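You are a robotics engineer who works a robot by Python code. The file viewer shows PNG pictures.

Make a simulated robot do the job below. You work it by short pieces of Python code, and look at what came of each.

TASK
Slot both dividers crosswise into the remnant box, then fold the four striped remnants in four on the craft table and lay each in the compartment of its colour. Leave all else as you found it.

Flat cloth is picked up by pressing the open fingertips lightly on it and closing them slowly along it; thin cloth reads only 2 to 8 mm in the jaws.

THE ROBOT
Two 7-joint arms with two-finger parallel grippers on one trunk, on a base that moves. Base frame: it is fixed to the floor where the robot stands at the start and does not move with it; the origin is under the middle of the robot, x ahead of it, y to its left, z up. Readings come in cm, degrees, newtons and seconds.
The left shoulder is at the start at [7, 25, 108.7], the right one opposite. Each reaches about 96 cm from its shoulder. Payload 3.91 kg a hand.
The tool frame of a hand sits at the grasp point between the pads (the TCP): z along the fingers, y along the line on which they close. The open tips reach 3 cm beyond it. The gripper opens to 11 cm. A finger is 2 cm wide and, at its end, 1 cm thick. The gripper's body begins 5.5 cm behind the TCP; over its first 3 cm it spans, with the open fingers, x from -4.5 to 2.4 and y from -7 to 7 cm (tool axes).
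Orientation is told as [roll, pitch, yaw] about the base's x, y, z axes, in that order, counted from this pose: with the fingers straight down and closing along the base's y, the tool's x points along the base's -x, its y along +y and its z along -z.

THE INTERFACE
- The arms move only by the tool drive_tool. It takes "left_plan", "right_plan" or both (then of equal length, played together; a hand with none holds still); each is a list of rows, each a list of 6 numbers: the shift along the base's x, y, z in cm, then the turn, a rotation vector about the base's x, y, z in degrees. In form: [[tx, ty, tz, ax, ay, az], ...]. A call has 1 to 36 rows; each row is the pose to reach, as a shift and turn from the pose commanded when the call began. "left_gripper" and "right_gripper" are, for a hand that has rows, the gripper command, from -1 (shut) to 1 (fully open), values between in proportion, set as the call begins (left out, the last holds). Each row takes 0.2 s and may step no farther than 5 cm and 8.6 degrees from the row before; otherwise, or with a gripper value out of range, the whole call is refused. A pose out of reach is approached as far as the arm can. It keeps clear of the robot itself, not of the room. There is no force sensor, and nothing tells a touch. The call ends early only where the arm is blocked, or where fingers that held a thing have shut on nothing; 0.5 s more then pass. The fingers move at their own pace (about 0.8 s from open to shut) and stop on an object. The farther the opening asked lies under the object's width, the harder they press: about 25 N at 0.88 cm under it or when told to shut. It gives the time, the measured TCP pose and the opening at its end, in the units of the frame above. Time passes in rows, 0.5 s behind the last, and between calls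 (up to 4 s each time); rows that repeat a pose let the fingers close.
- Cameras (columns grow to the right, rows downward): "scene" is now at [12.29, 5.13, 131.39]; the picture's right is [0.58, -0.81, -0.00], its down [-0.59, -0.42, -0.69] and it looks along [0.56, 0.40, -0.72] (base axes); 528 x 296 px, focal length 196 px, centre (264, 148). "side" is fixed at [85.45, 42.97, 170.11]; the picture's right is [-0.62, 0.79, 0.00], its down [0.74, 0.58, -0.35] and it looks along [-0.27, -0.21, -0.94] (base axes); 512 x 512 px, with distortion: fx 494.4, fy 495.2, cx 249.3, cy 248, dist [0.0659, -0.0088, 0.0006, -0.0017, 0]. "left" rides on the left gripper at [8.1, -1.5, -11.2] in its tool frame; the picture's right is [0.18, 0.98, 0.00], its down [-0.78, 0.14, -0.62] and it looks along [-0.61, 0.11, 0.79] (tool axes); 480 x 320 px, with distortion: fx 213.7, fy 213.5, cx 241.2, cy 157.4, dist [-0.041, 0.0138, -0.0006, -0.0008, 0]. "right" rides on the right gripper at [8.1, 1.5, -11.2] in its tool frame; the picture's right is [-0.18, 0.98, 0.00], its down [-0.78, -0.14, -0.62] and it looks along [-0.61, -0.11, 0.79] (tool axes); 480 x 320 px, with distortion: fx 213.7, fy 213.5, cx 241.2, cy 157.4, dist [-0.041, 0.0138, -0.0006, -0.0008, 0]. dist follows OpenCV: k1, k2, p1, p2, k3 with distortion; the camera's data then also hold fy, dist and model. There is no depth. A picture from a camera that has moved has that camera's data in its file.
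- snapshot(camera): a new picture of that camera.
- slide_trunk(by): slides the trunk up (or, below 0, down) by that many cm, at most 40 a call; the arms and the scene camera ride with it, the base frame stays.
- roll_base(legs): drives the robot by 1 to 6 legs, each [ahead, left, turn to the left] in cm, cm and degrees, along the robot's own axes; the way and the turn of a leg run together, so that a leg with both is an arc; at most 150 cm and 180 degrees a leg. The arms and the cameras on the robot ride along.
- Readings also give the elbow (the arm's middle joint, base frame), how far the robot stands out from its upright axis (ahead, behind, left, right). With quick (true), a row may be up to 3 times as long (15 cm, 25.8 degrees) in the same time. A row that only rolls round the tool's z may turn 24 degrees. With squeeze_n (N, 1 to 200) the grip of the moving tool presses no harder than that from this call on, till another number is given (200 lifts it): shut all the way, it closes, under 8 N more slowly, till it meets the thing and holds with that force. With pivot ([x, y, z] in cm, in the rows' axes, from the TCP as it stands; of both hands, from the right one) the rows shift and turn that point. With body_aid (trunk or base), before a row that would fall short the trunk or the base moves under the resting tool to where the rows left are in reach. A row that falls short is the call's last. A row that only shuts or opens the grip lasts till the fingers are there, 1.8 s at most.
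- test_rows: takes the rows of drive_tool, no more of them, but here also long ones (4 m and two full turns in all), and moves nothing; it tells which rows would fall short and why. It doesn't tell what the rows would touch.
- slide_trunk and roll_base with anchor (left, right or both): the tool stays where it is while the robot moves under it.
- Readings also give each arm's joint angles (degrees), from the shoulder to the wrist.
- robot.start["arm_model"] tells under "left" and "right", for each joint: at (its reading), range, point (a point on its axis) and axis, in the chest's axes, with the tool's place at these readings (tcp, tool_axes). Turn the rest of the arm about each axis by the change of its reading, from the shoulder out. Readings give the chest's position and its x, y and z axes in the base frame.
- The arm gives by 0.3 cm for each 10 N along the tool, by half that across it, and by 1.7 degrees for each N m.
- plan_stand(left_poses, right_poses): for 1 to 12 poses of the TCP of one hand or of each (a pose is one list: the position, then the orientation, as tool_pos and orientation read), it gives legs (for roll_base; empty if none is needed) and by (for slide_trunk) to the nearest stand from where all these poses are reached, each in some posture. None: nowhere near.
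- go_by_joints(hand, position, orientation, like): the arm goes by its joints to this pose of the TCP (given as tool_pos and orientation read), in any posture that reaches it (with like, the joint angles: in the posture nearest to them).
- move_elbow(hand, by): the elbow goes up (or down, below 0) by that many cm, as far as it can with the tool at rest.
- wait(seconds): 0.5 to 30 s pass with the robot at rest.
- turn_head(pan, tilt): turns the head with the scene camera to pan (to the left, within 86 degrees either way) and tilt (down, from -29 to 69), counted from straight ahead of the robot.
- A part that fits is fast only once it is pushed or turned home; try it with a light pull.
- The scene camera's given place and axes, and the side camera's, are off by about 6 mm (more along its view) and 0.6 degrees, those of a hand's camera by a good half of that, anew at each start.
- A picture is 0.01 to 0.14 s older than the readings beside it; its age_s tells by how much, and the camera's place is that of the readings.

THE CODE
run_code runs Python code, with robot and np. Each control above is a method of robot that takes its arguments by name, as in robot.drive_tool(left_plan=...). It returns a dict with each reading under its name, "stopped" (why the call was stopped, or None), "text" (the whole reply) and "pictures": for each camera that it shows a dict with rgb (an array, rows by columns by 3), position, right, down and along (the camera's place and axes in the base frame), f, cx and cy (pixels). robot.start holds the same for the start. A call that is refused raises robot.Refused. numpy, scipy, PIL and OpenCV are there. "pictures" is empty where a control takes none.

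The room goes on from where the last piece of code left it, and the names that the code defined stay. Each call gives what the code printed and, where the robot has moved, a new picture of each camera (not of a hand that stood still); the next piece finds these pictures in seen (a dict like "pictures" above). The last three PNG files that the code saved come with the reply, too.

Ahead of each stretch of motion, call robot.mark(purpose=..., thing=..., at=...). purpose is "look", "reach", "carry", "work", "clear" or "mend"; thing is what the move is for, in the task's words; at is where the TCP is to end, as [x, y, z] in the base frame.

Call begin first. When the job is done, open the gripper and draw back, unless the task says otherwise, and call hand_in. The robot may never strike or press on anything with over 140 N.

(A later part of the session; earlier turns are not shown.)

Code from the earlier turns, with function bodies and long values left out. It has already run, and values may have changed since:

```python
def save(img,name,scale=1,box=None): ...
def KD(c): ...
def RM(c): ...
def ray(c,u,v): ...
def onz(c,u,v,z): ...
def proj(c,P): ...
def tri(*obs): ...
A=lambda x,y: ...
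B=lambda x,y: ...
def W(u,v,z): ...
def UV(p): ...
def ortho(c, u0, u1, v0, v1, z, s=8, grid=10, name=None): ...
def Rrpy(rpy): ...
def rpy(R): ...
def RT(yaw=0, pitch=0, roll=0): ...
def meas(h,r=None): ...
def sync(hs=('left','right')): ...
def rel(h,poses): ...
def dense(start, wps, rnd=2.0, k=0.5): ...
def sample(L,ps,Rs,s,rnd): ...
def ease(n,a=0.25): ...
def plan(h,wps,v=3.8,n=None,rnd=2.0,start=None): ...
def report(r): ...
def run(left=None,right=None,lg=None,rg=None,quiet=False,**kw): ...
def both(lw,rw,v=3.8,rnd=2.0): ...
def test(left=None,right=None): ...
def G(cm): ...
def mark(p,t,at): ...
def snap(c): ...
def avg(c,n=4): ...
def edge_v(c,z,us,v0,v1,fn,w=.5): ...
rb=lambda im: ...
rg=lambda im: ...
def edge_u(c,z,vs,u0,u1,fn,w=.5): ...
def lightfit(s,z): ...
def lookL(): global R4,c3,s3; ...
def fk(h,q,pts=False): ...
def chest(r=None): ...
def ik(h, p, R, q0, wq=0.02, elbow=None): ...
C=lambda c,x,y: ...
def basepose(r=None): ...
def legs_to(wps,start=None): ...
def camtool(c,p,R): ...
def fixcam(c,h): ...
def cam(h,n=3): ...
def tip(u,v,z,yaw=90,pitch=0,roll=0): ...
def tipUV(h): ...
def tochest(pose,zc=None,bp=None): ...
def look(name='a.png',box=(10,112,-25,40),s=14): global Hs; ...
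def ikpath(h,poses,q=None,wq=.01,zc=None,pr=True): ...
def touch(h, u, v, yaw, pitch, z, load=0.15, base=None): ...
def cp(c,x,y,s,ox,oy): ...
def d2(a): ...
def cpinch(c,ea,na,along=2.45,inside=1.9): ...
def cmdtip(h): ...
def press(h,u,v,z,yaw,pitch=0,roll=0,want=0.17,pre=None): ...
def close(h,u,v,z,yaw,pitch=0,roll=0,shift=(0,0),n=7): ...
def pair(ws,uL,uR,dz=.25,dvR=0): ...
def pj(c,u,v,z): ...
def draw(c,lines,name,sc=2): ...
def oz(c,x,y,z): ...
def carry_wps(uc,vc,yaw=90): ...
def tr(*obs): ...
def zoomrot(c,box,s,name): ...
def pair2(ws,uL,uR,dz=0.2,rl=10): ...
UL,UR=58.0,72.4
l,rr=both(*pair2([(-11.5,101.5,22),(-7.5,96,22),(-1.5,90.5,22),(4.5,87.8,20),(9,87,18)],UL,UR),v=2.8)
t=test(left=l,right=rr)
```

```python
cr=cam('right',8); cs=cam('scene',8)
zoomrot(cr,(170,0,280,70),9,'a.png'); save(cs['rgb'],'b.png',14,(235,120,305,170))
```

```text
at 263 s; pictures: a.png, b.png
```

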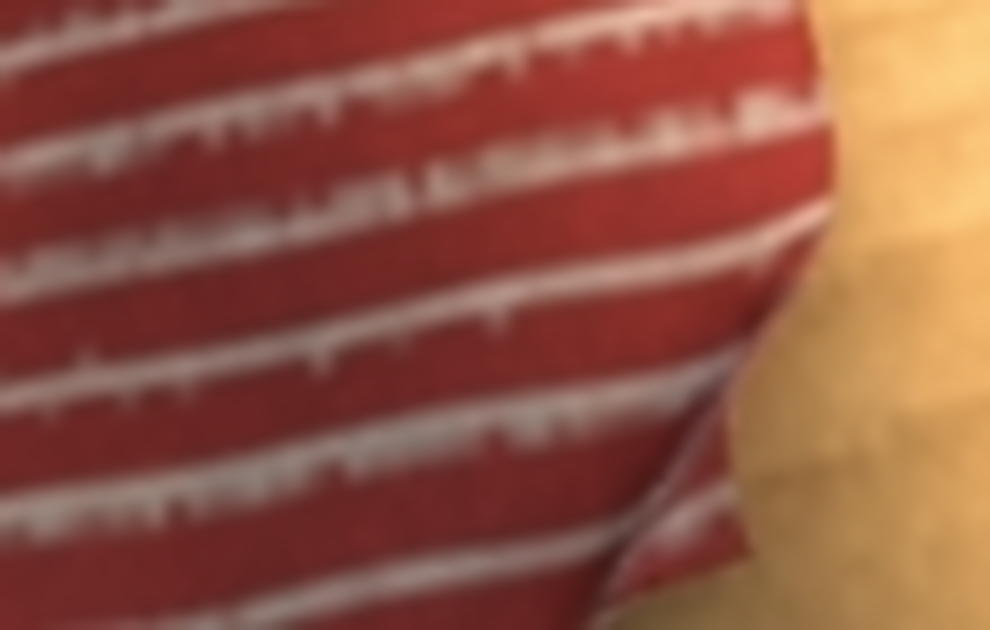

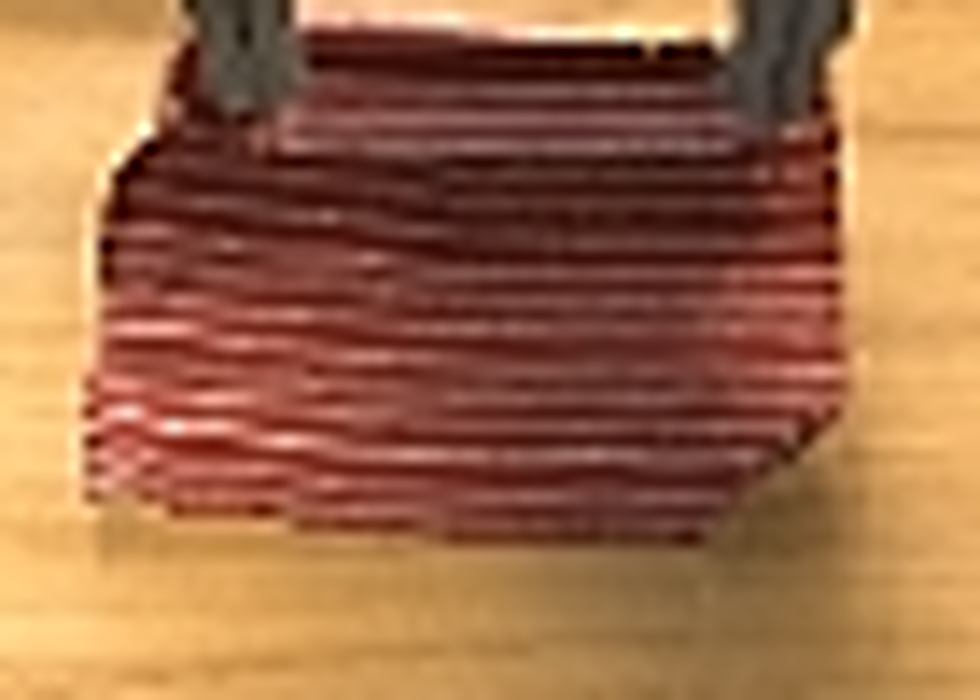

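```python
UL,UR=57.6,71.7
mark('work','red remnant',W(UL,-0.5,86))
l,rr=both(*pair2([(5.5,86.8,14),(2,85.2,10),(-0.4,83.2,6)],UL,UR),v=2.0)
t=test(left=l,right=rr)
if 'every row' in t['text']:
    r=run(left=l,right=rr)
    cl=cam('left'); cs=cam('scene'); cr=cam('right')
    ortho(cl,47,83,-12,16,80.2,24,2,'a.png'); ortho(cr,47,83,-12,16,80.2,24,2,'b.png'); ortho(cs,47,83,-12,16,80.2,24,2,'c.png')
```

```text
every row is in reach
left UV [57.04 -0.09 86.23] rpy [-10.1   6.2 108. ] open 0.2 err [-0.03 -0.01  0.09] J [58.5, 24.0, -85.1, 85.6, 72.1, -73.7, 61.0]
right UV [72.21 -0.1  86.17] rpy [ 10.2   6.2 108. ] open 0.31 err [-0.01 -0.01 -0.17] J [53.2, 30.6, -77.6, 89.0, 69.5, -77.1, 55.8]
stopped: None t 266.0 base [132.7, -5.0, 108.1] chest [132.67, -4.29, 131.86]
at 266 s; pictures: scene, right, left, side, a.png, b.png, c.png
```

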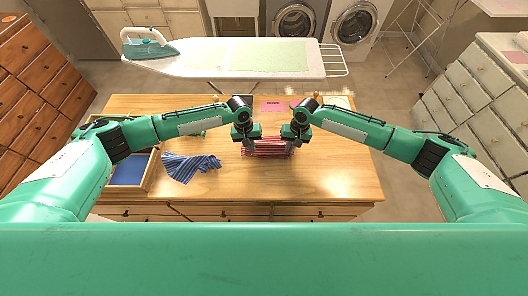

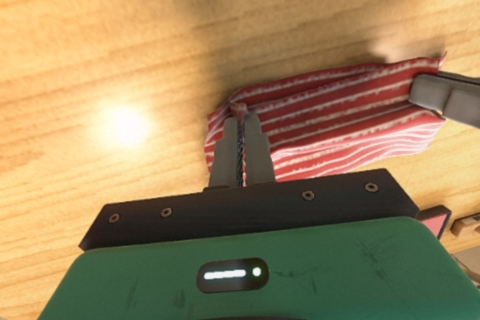

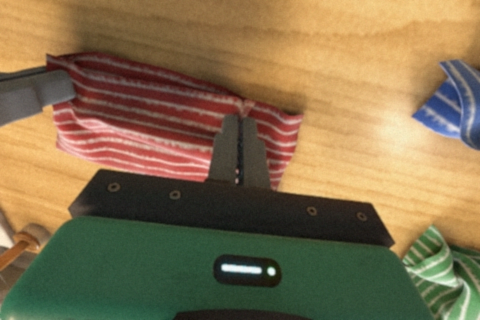

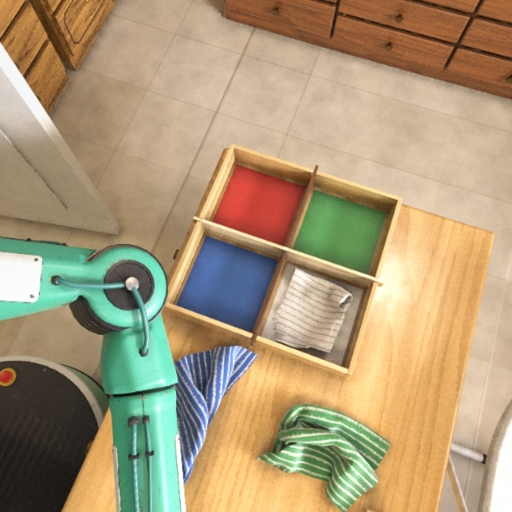

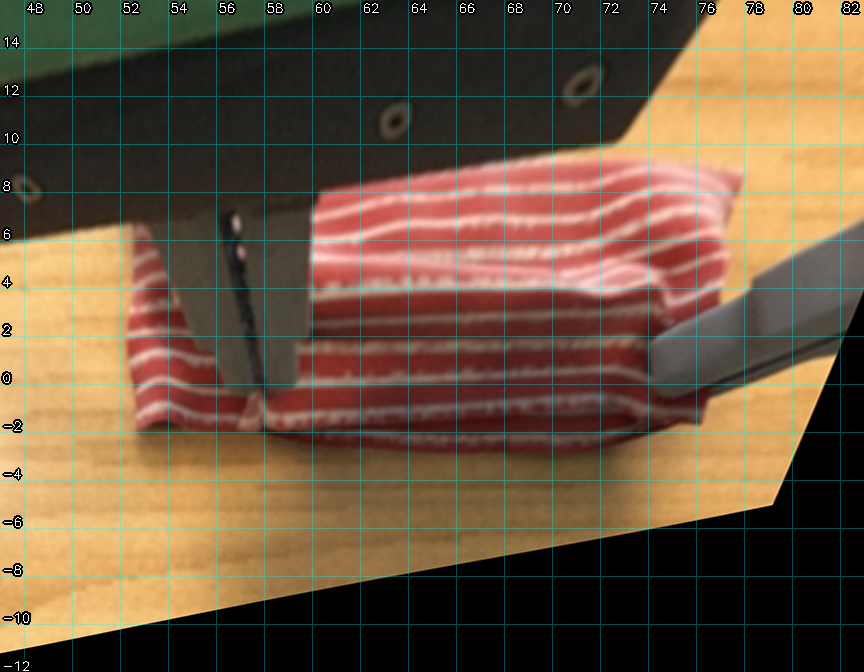

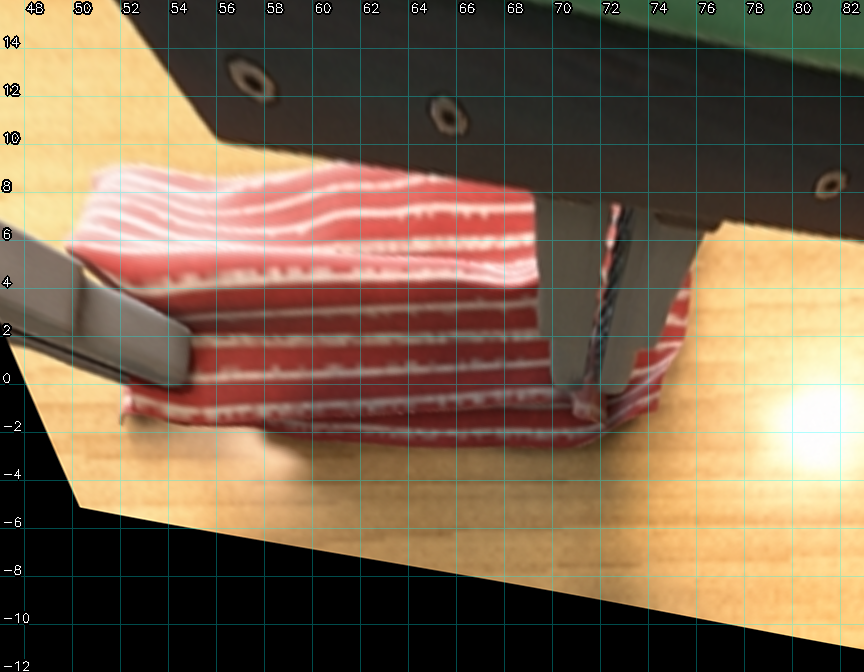

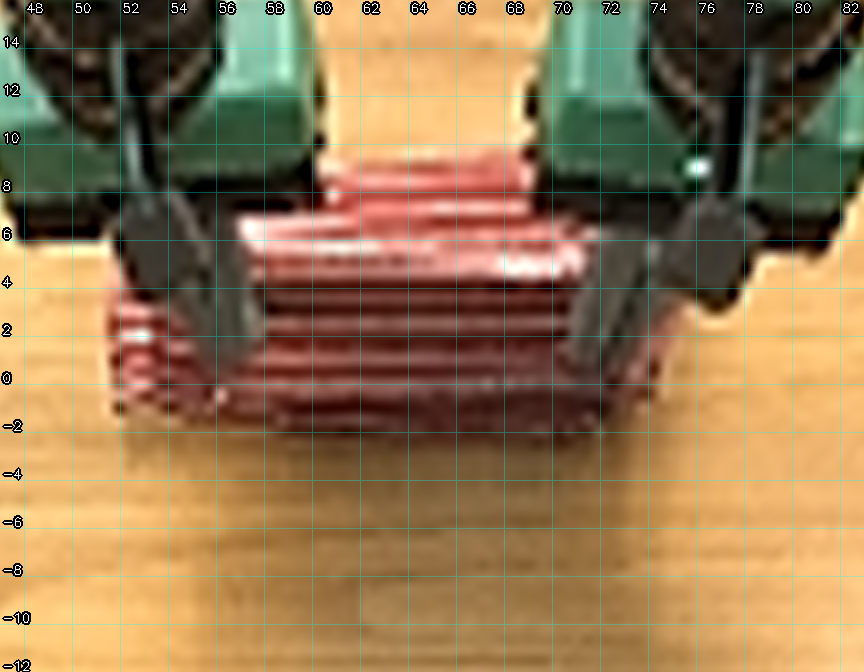

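```python
mark('work','red remnant',W(UL,-1.5,83.5))
l,rr=both([tip(57.5,-1.7,81.8,90,5,-7),tip(57.5,-1.5,80.6,90,4,-4)],[tip(71.7,-1.7,82.0,90,5,7),tip(71.7,-1.5,80.85,90,4,4)],v=1.2)
r=run(left=l,right=rr,quiet=True)
print(tipUV('left'),tipUV('right'))
l,rr=both([tip(55.8,-1.5,80.55,90,4,-3)],[tip(73.4,-1.5,80.8,90,4,3)],v=0.6)
r=run(left=l,right=rr,lg=G(3.6),rg=G(3.6))
cl=cam('left'); cs=cam('scene'); cr=cam('right')
ortho(cl,47,83,-12,12,80.3,24,2,'a.png'); ortho(cr,47,83,-12,12,80.3,24,2,'b.png'); ortho(cs,47,83,-12,16,80.3,24,2,'c.png')
```

```text
[57.44 -1.49 80.66] [71.68 -1.54 80.76]
left UV [55.58 -1.26 83.59] rpy [ -3.    4.3 107.8] open 3.61 err [-0.07  0.01  0.05] J [58.0, 23.3, -88.8, 85.8, 66.2, -75.9, 64.2]
right UV [73.63 -1.31 83.69] rpy [  3.1   4.1 107.7] open 3.56 err [ 0.08  0.   -0.1 ] J [53.3, 30.3, -81.9, 89.7, 63.4, -78.3, 59.8]
stopped: None t 268.4 base [132.7, -4.99, 108.1] chest [132.66, -4.26, 131.87]
at 268 s; pictures: scene, right, left, side, a.png, b.png, c.png
```

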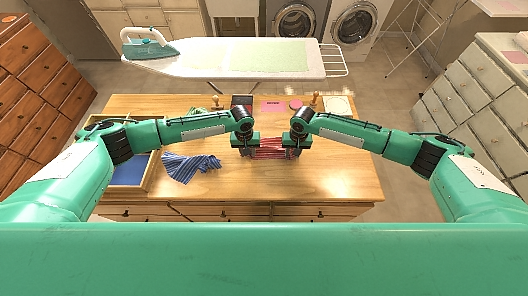

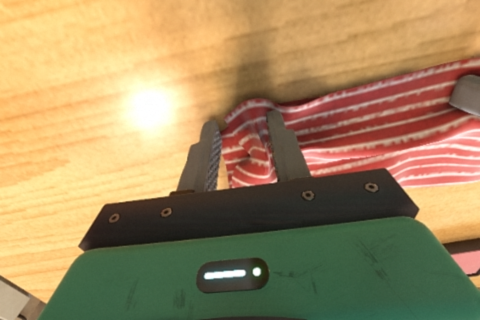

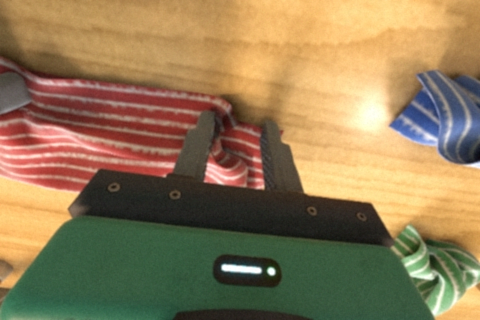

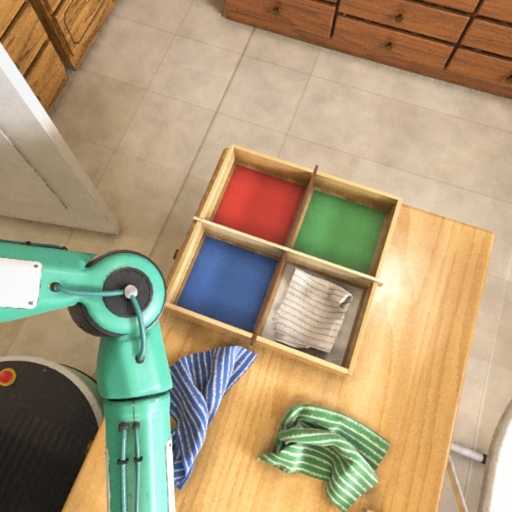

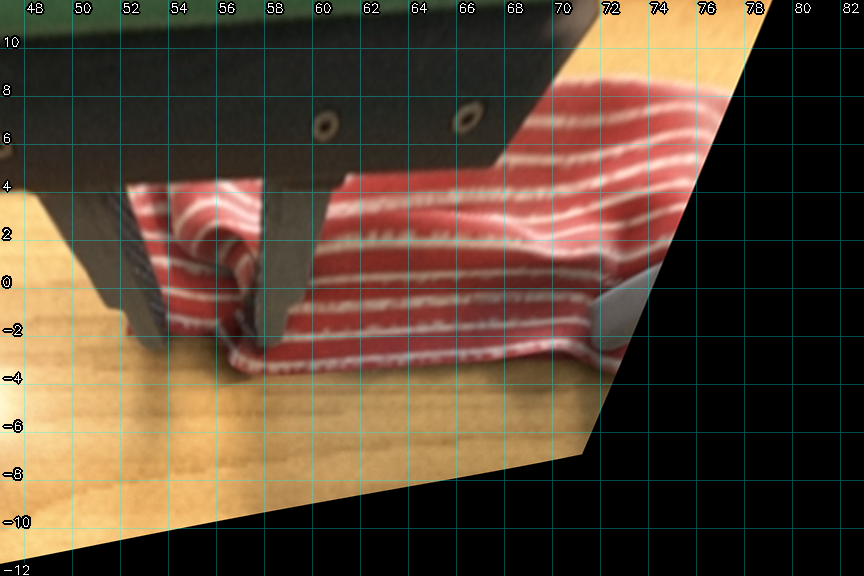

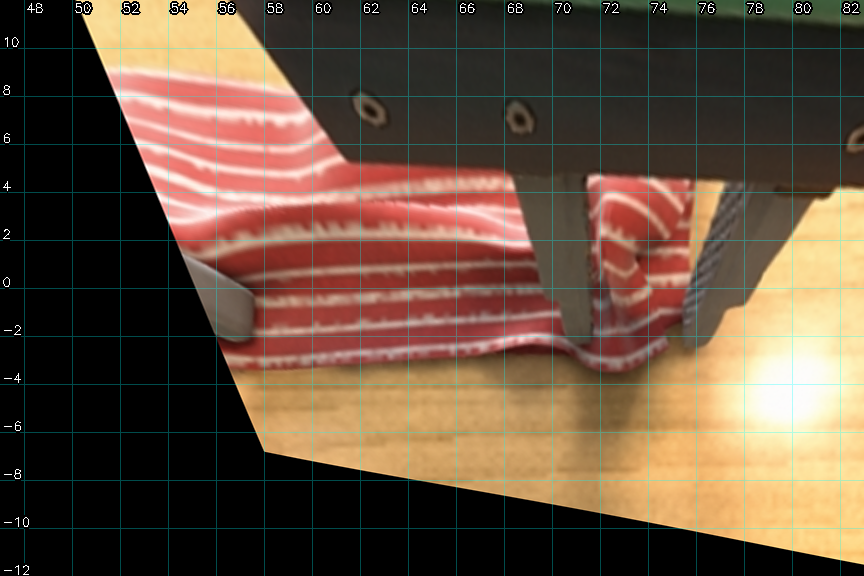

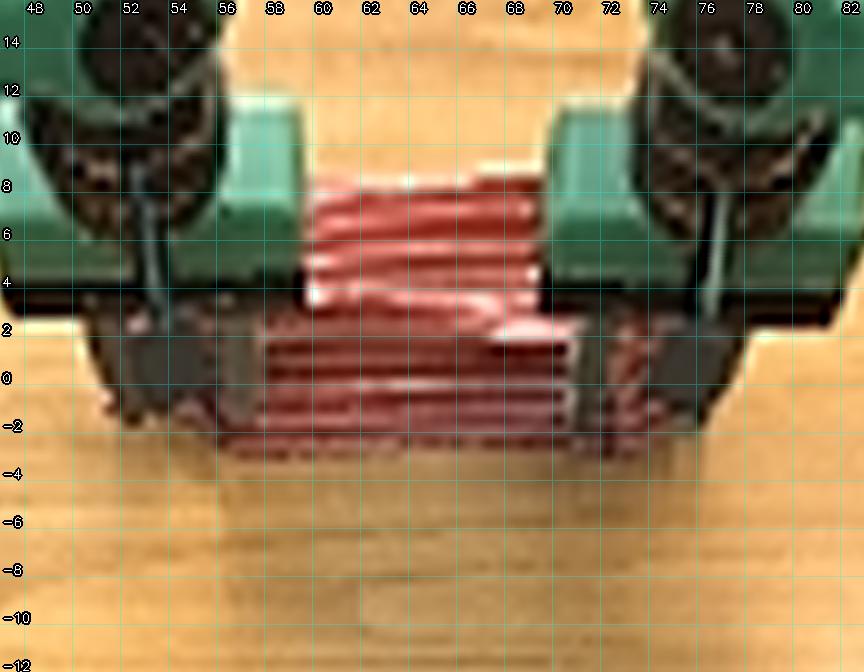

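```python
mark('clear','red remnant',W(55,0,91))
l,rr=both([tip(55.6,-1.5,84,90,4,-3),tip(55,0.5,88.5,90,4,0)],[tip(73.6,-1.5,84,90,4,3),tip(75,0.5,88.5,90,4,0)],v=2.5)
r=run(left=l,right=rr)
cl=cam('left'); cs=cam('scene'); cr=cam('right')
ortho(cl,48,80,-8,12,80.4,30,2,'a.png'); ortho(cr,48,80,-8,12,80.4,30,2,'b.png'); ortho(cs,48,80,-8,12,80.4,30,2,'c.png')
```

```text
left UV [54.98  0.77 91.57] rpy [  0.1   4.2 108. ] open 3.61 err [-0.04  0.05  0.08] J [64.8, 24.0, -86.7, 89.5, 70.5, -84.6, 65.8]
right UV [74.99  0.77 91.4 ] rpy [  0.1   4.  107.9] open 3.56 err [-0.03  0.06 -0.09] J [59.9, 32.0, -80.2, 93.6, 67.6, -86.8, 60.6]
stopped: None t 269.9 base [132.7, -5.0, 108.1] chest [132.67, -4.26, 131.95]
at 270 s; pictures: scene, right, left, side, a.png, b.png, c.png
```

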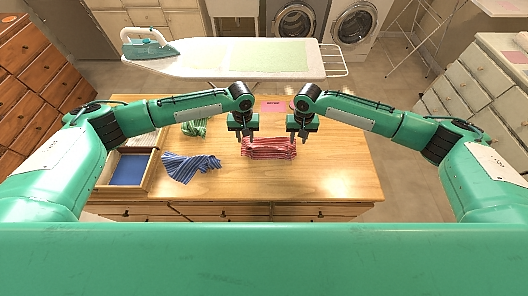

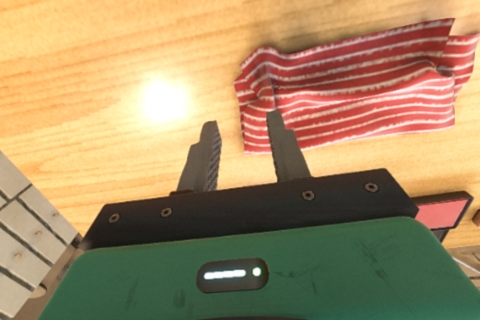

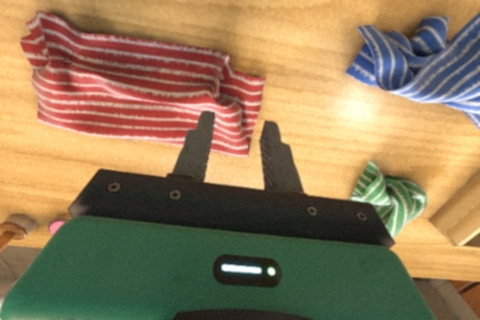

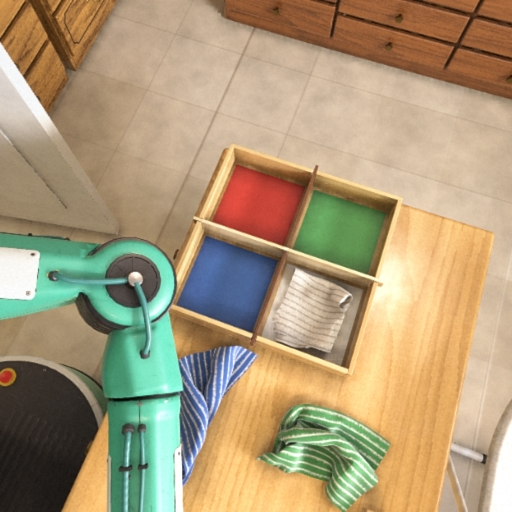

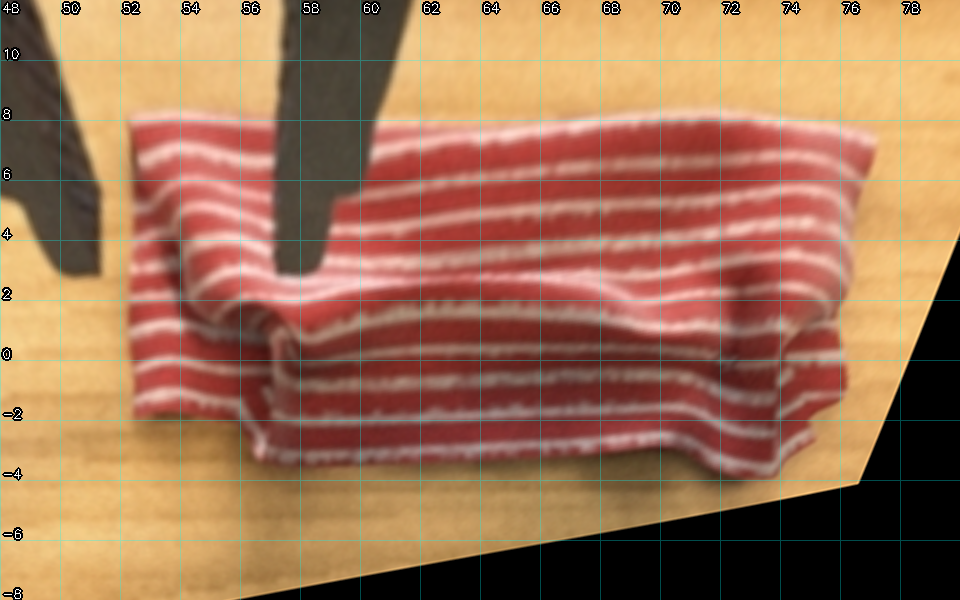

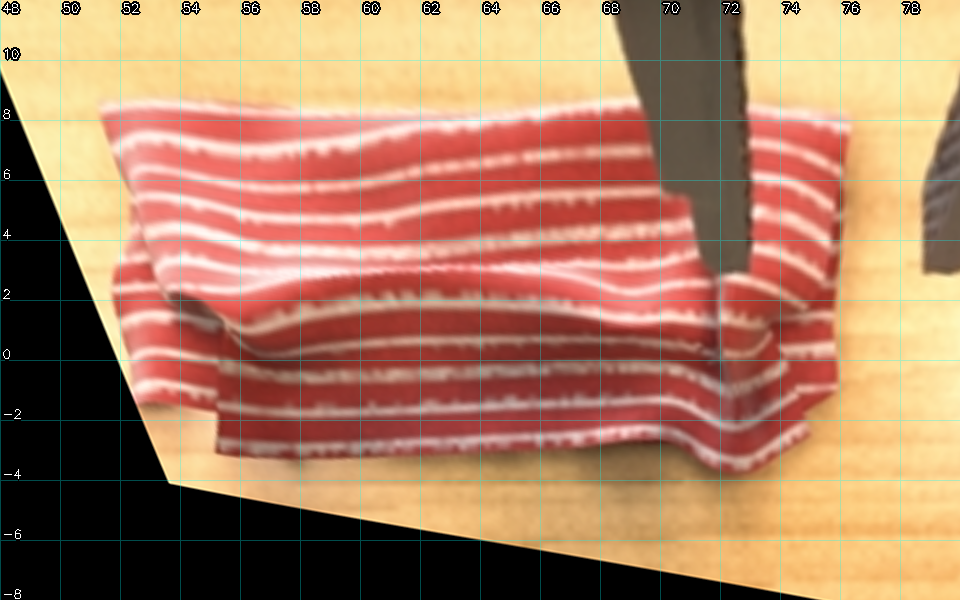

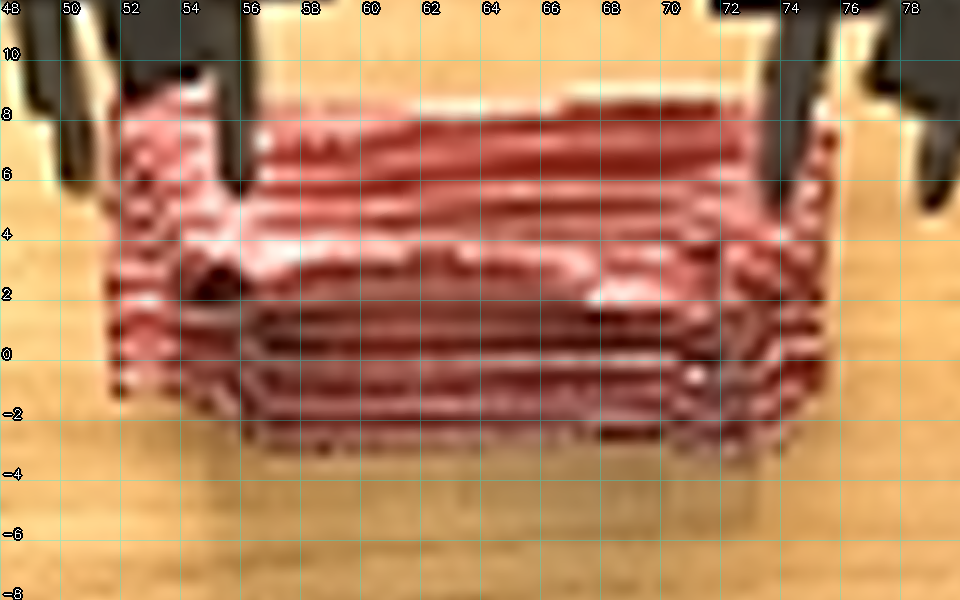

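```python
mark('reach','red remnant',W(75,3.4,88))
l,rr=both([tip(62,2,89.5,90,2),tip(75,3.4,85,90,0,2)],[tip(84,0,92,90,4),tip(97,-3,95,90,0)],v=3.8)
t=test(left=l,right=rr)
if 'every row' in t['text']:
    r=run(left=l,right=rr,lg=G(4.0))
    cl=cam('left')
    ortho(cl,55,85,-7,12,80.2,28,2,'a.png')
```

```text
every row is in reach
left UV [75.13  3.37 87.95] rpy [  2.    0.1 107.6] open 4.0 err [ 0.03 -0.03 -0.05] J [64.3, -6.2, -90.0, 58.6, 65.6, -81.1, 66.7]
right UV [97.05 -2.97 97.86] rpy [  0.    0.  107.9] open 3.56 err [ 0.04  0.04 -0.14] J [58.7, 62.6, -73.6, 108.4, 72.7, -83.3, 45.1]
stopped: None t 272.0 base [132.7, -5.0, 108.1] chest [132.92, -4.28, 131.93]
at 272 s; pictures: scene, right, left, side, a.png
```

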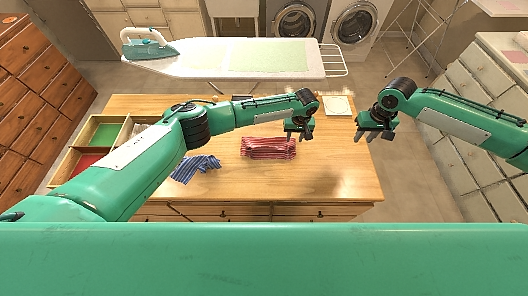

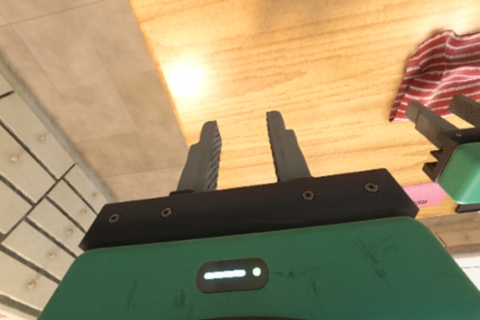

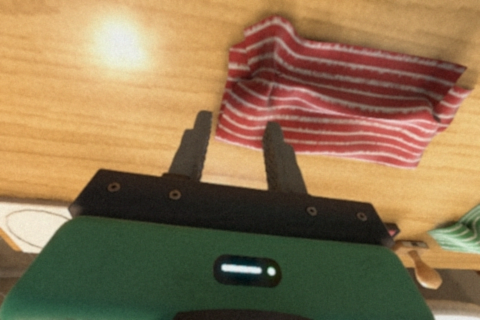

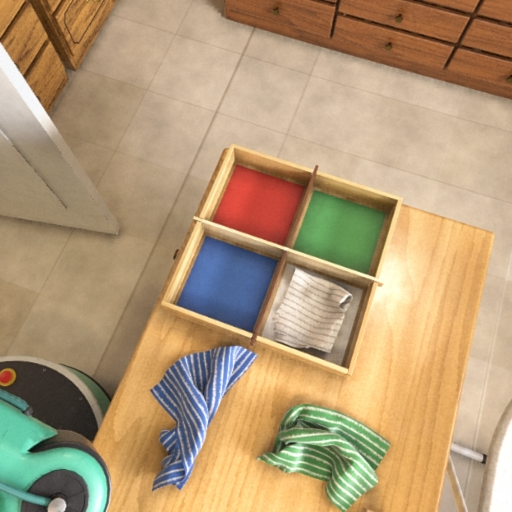

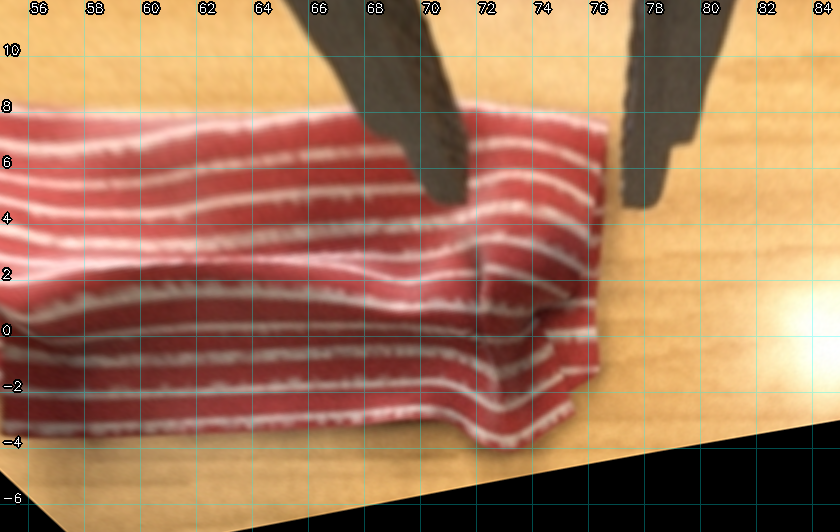

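```python
mark('reach','red remnant',W(75.2,3.1,82.9))
r=run(left=plan('left',[tip(75.2,3.3,82,90,0,2),tip(75.2,3.1,80.6,90,0,2)],v=2.2)+plan('left',[tip(75.2,3.1,79.9,90,0,2)],start=tip(75.2,3.1,80.6,90,0,2),n=2),quiet=True)
print(tipUV('left'))
cl0=cam('left'); ortho(cl0,55,85,-7,12,80.2,28,2,'a.png')
mark('work','red remnant',W(73.5,3.1,82.9))
close('left',75.2,3.1,79.9,90,0,2,shift=(-1.7,0))
cl=cam('left'); ortho(cl,55,85,-7,12,80.2,28,2,'b.png')
```

```text
[75.22  3.19 80.1 ]
left opening 1.36 0.4
at 276 s; pictures: scene, left, side, a.png, b.png
```

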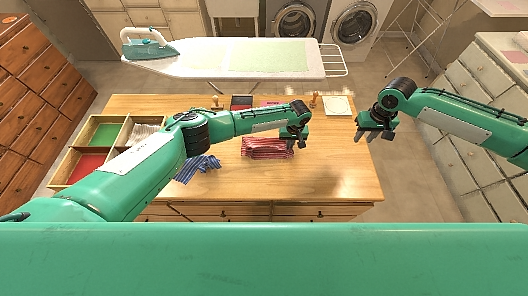

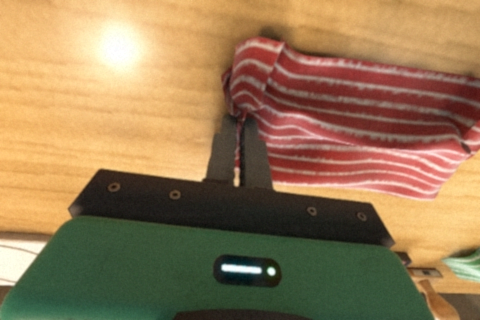

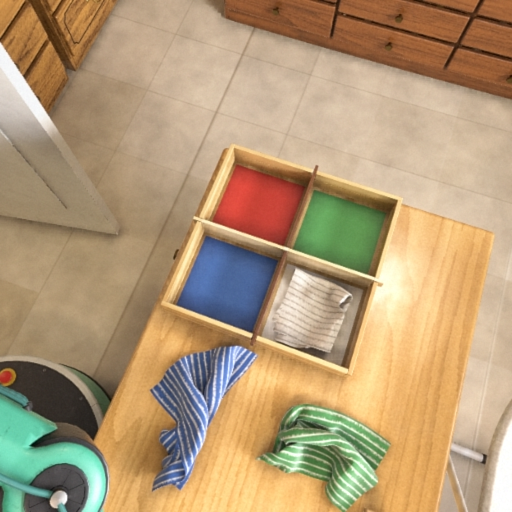

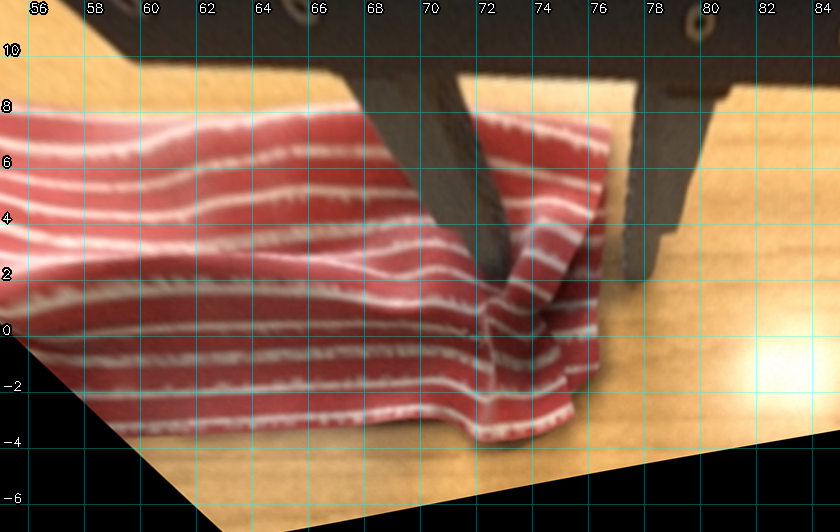

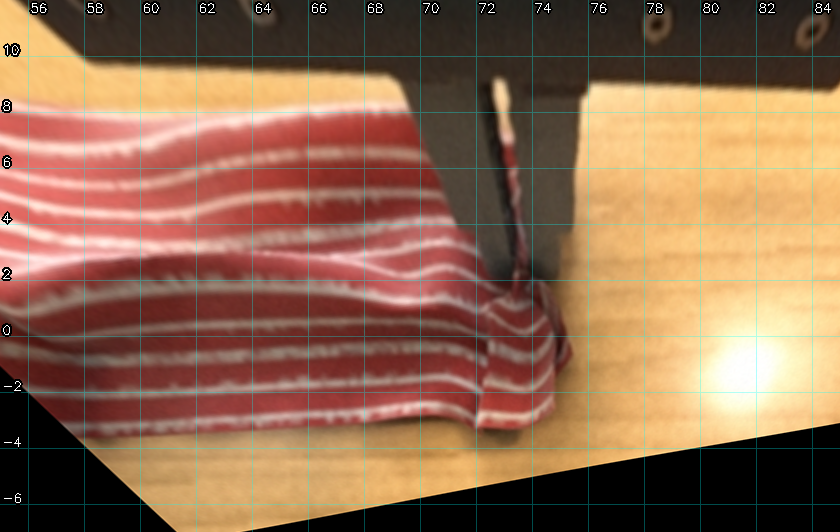

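```python
vv=3.1
mark('work','red remnant',W(54,vv,85))
r=run(left=plan('left',[tip(72.9,vv,83,90,0,0),tip(69.8,vv,87,90,0,-10),tip(65.1,vv,88.4,90,0,-20),tip(60.4,vv,87.0,90,0,-30),tip(57.6,vv,84.7,90,0,-36)],v=2.3))
print(tipUV('left'))
cl=cam('left'); cs=cam('scene')
ortho(cl,46,76,-7,13,80.2,28,2,'a.png'); ortho(cs,46,80,-7,13,80.2,24,2,'b.png'); zoomrot(cl,(140,0,380,190),4,'c.png')
```

```text
left UV [55.83  3.14 87.17] rpy [-36.    0.2 108.1] open 0.26 err [-0.02  0.04  0.04] J [49.7, 31.5, -73.5, 84.7, 84.0, -54.6, 40.2]
right UV [97.09 -2.97 97.82] rpy [ -0.1   0.  107.9] open 3.56 err [ 0.08  0.05 -0.18] J [59.9, 62.8, -75.2, 108.3, 73.2, -82.6, 45.0]
stopped: None t 279.5 base [132.7, -4.99, 108.1] chest [132.77, -4.33, 131.91]
[57.6   3.14 84.74]
at 279 s; pictures: scene, left, side, a.png, b.png, c.png
```

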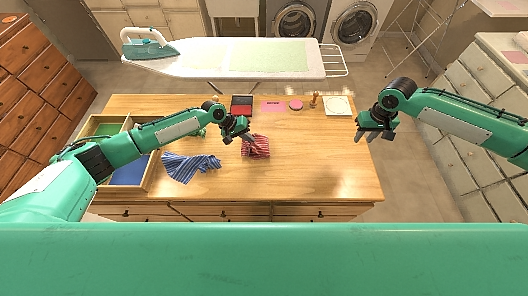

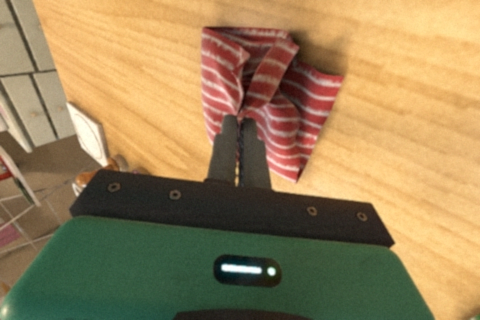

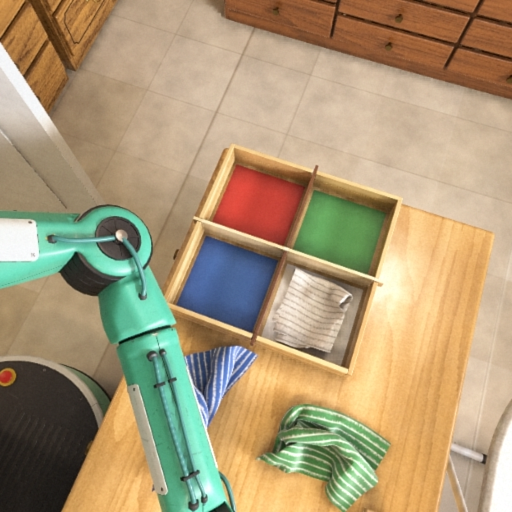

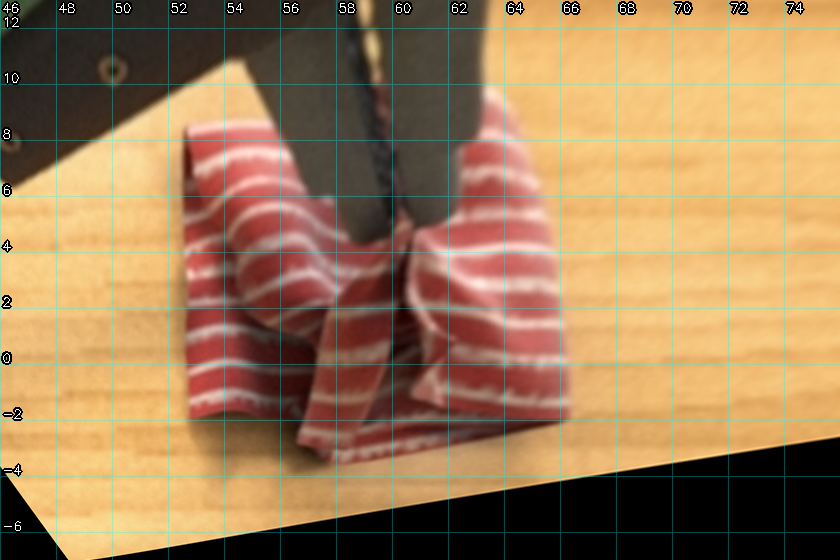

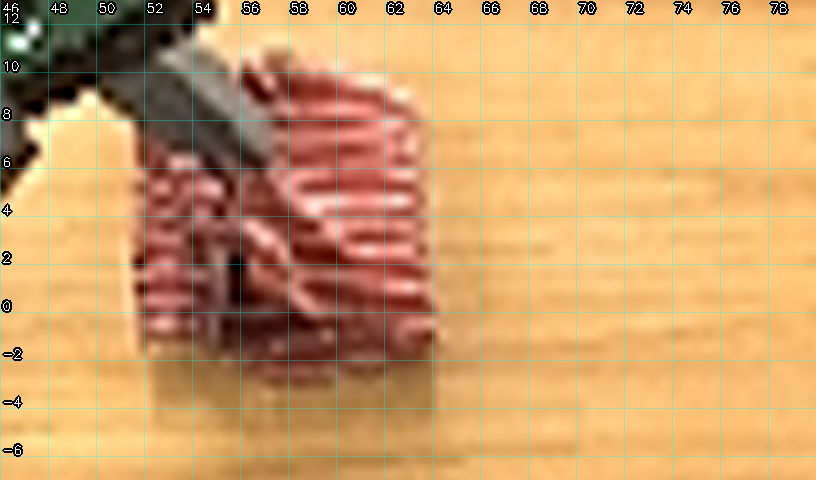

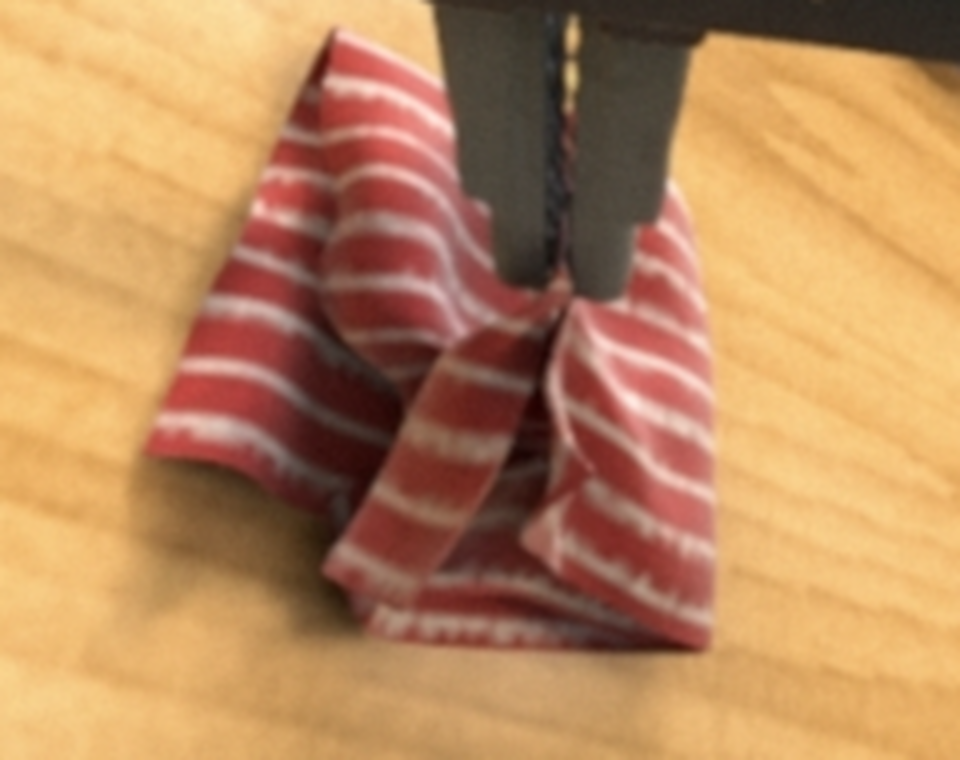

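```python
r=run(left=plan('left',[tip(55.5,vv-0.2,82.9,90,0,-42)],v=1.2),quiet=True)
mark('clear','red remnant',W(50,vv,90))
r=run(left=plan('left',[tip(55.2,vv-0.2,83.1,90,0,-42)],n=2),lg=G(2.8),quiet=True)
cl=cam('left'); zoomrot(cl,(140,0,380,190),4,'c.png')
e=tip(51.4,vv-0.2,83.0,90,0,-42)
p=plan('left',[e],v=1.0)+plan('left',[tip(50.4,vv,86.5,90,0,-32),tip(53,vv,90,75,0,-15),tip(57.5,5,89,45,0,-3.5)],start=e,v=3.2)
r=run(left=p)
cl=cam('left'); cs=cam('scene')
ortho(cl,46,72,-7,13,80.8,32,2,'a.png'); ortho(cs,46,72,-7,13,80.8,32,2,'b.png')
```

```text
left UV [57.37  5.14 91.99] rpy [-3.4  0.2 62.7] open 2.77 err [-0.01  0.01 -0.  ] J [67.2, 19.6, -87.3, 80.8, 72.7, -80.9, 16.3]
right UV [97.04 -2.99 97.83] rpy [ -0.1   0.  107.9] open 3.56 err [ 0.04  0.02 -0.17] J [59.9, 62.9, -75.2, 108.4, 73.1, -82.6, 45.1]
stopped: None t 285.3 base [132.7, -4.99, 108.1] chest [132.8, -4.29, 131.95]
at 285 s; pictures: scene, left, side, c.png, a.png, b.png
```

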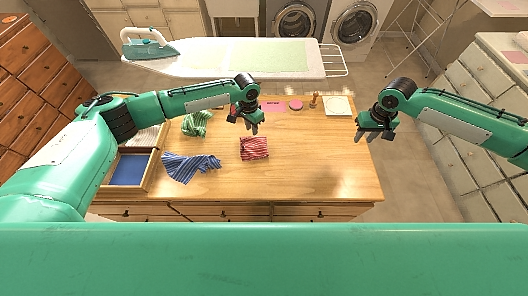

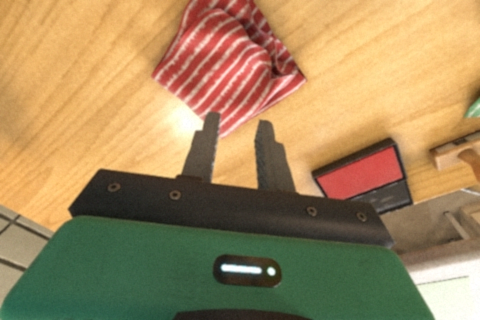

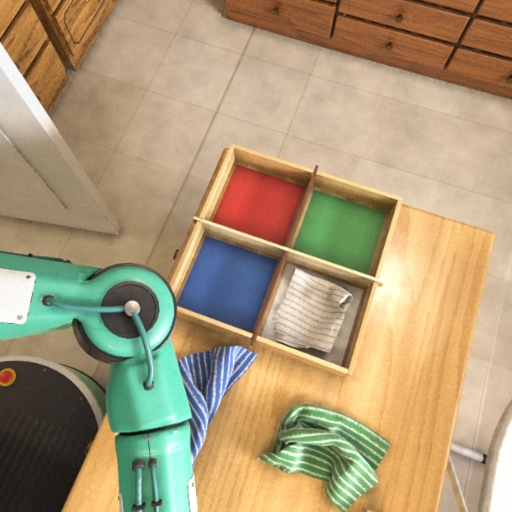

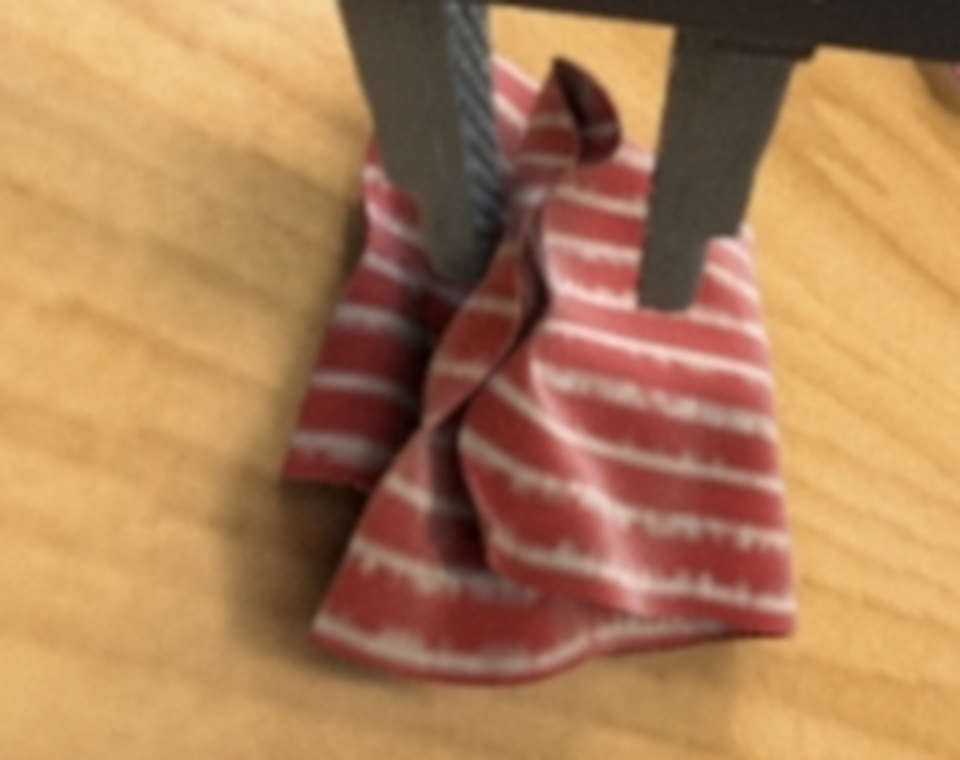

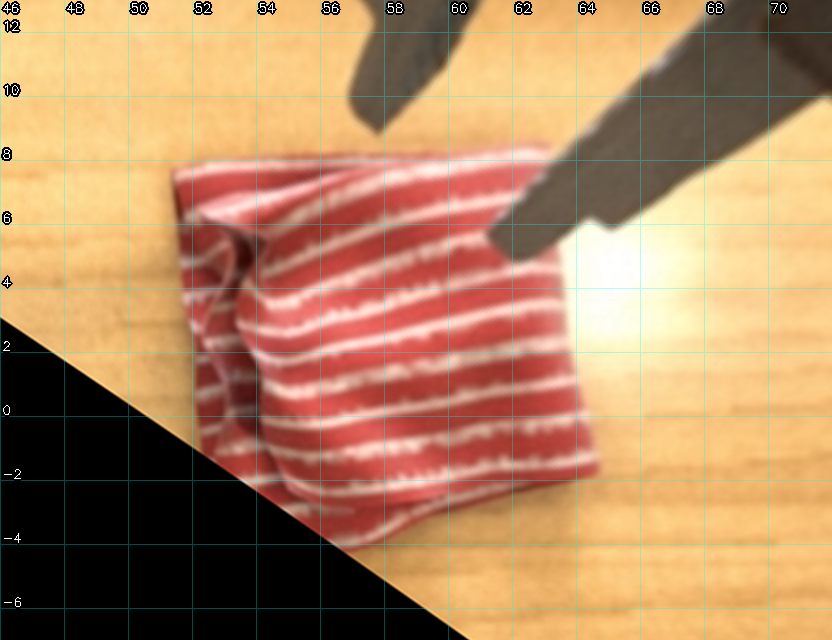

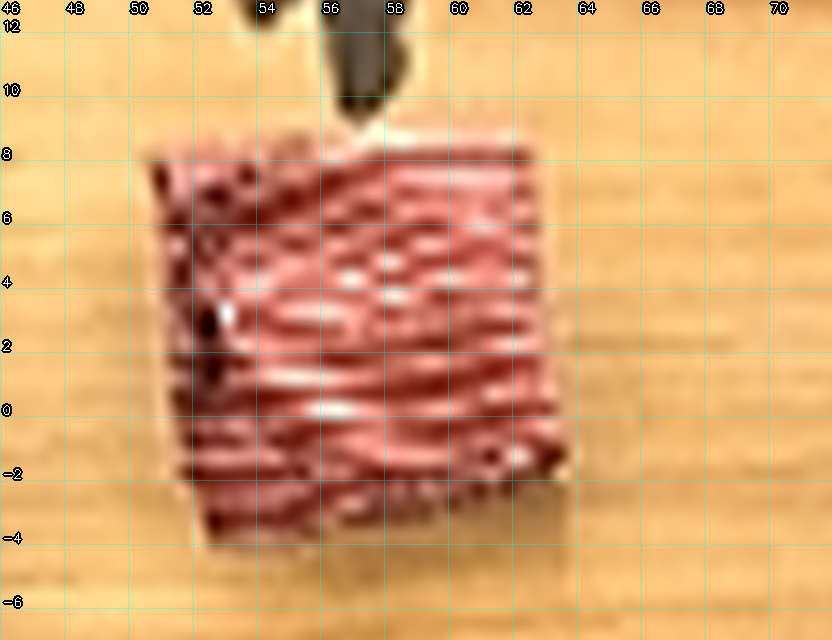

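```python
pu,pv,py=58.3,6.7,5
mark('reach','red remnant',W(pu,pv,83.2))
e=tip(pu,pv,81.2,py,0,-3.5)
p=plan('left',[tip(pu,pv,85.5,py+3,0,-3.5),e],v=2.5)+plan('left',[tip(pu,pv,80.12,py,0,-3.5)],start=e,n=2)
t=test(left=p)
if 'every row' in t['text']:
    r=run(left=p,lg=G(4.4)); print(tipUV('left'))
    cl=cam('left'); ortho(cl,46,72,-7,13,80.5,32,2,'a.png'); zoomrot(cl,(110,0,350,190),4,'b.png')
```

```text
every row is in reach
left UV [58.28  6.95 83.16] rpy [-3.7  0.2 23. ] open 4.36 err [-0.02  0.06  0.05] J [64.3, 12.3, -93.7, 64.9, 73.4, -73.4, -29.4]
right UV [97.05 -3.   97.84] rpy [ -0.1   0.  107.9] open 3.56 err [ 0.05  0.01 -0.16] J [59.9, 62.8, -75.2, 108.4, 73.1, -82.6, 45.1]
stopped: None t 288.6 base [132.7, -4.99, 108.1] chest [132.81, -4.3, 131.94]
[58.29  6.75 80.17]
at 289 s; pictures: scene, left, side, a.png, b.png
```

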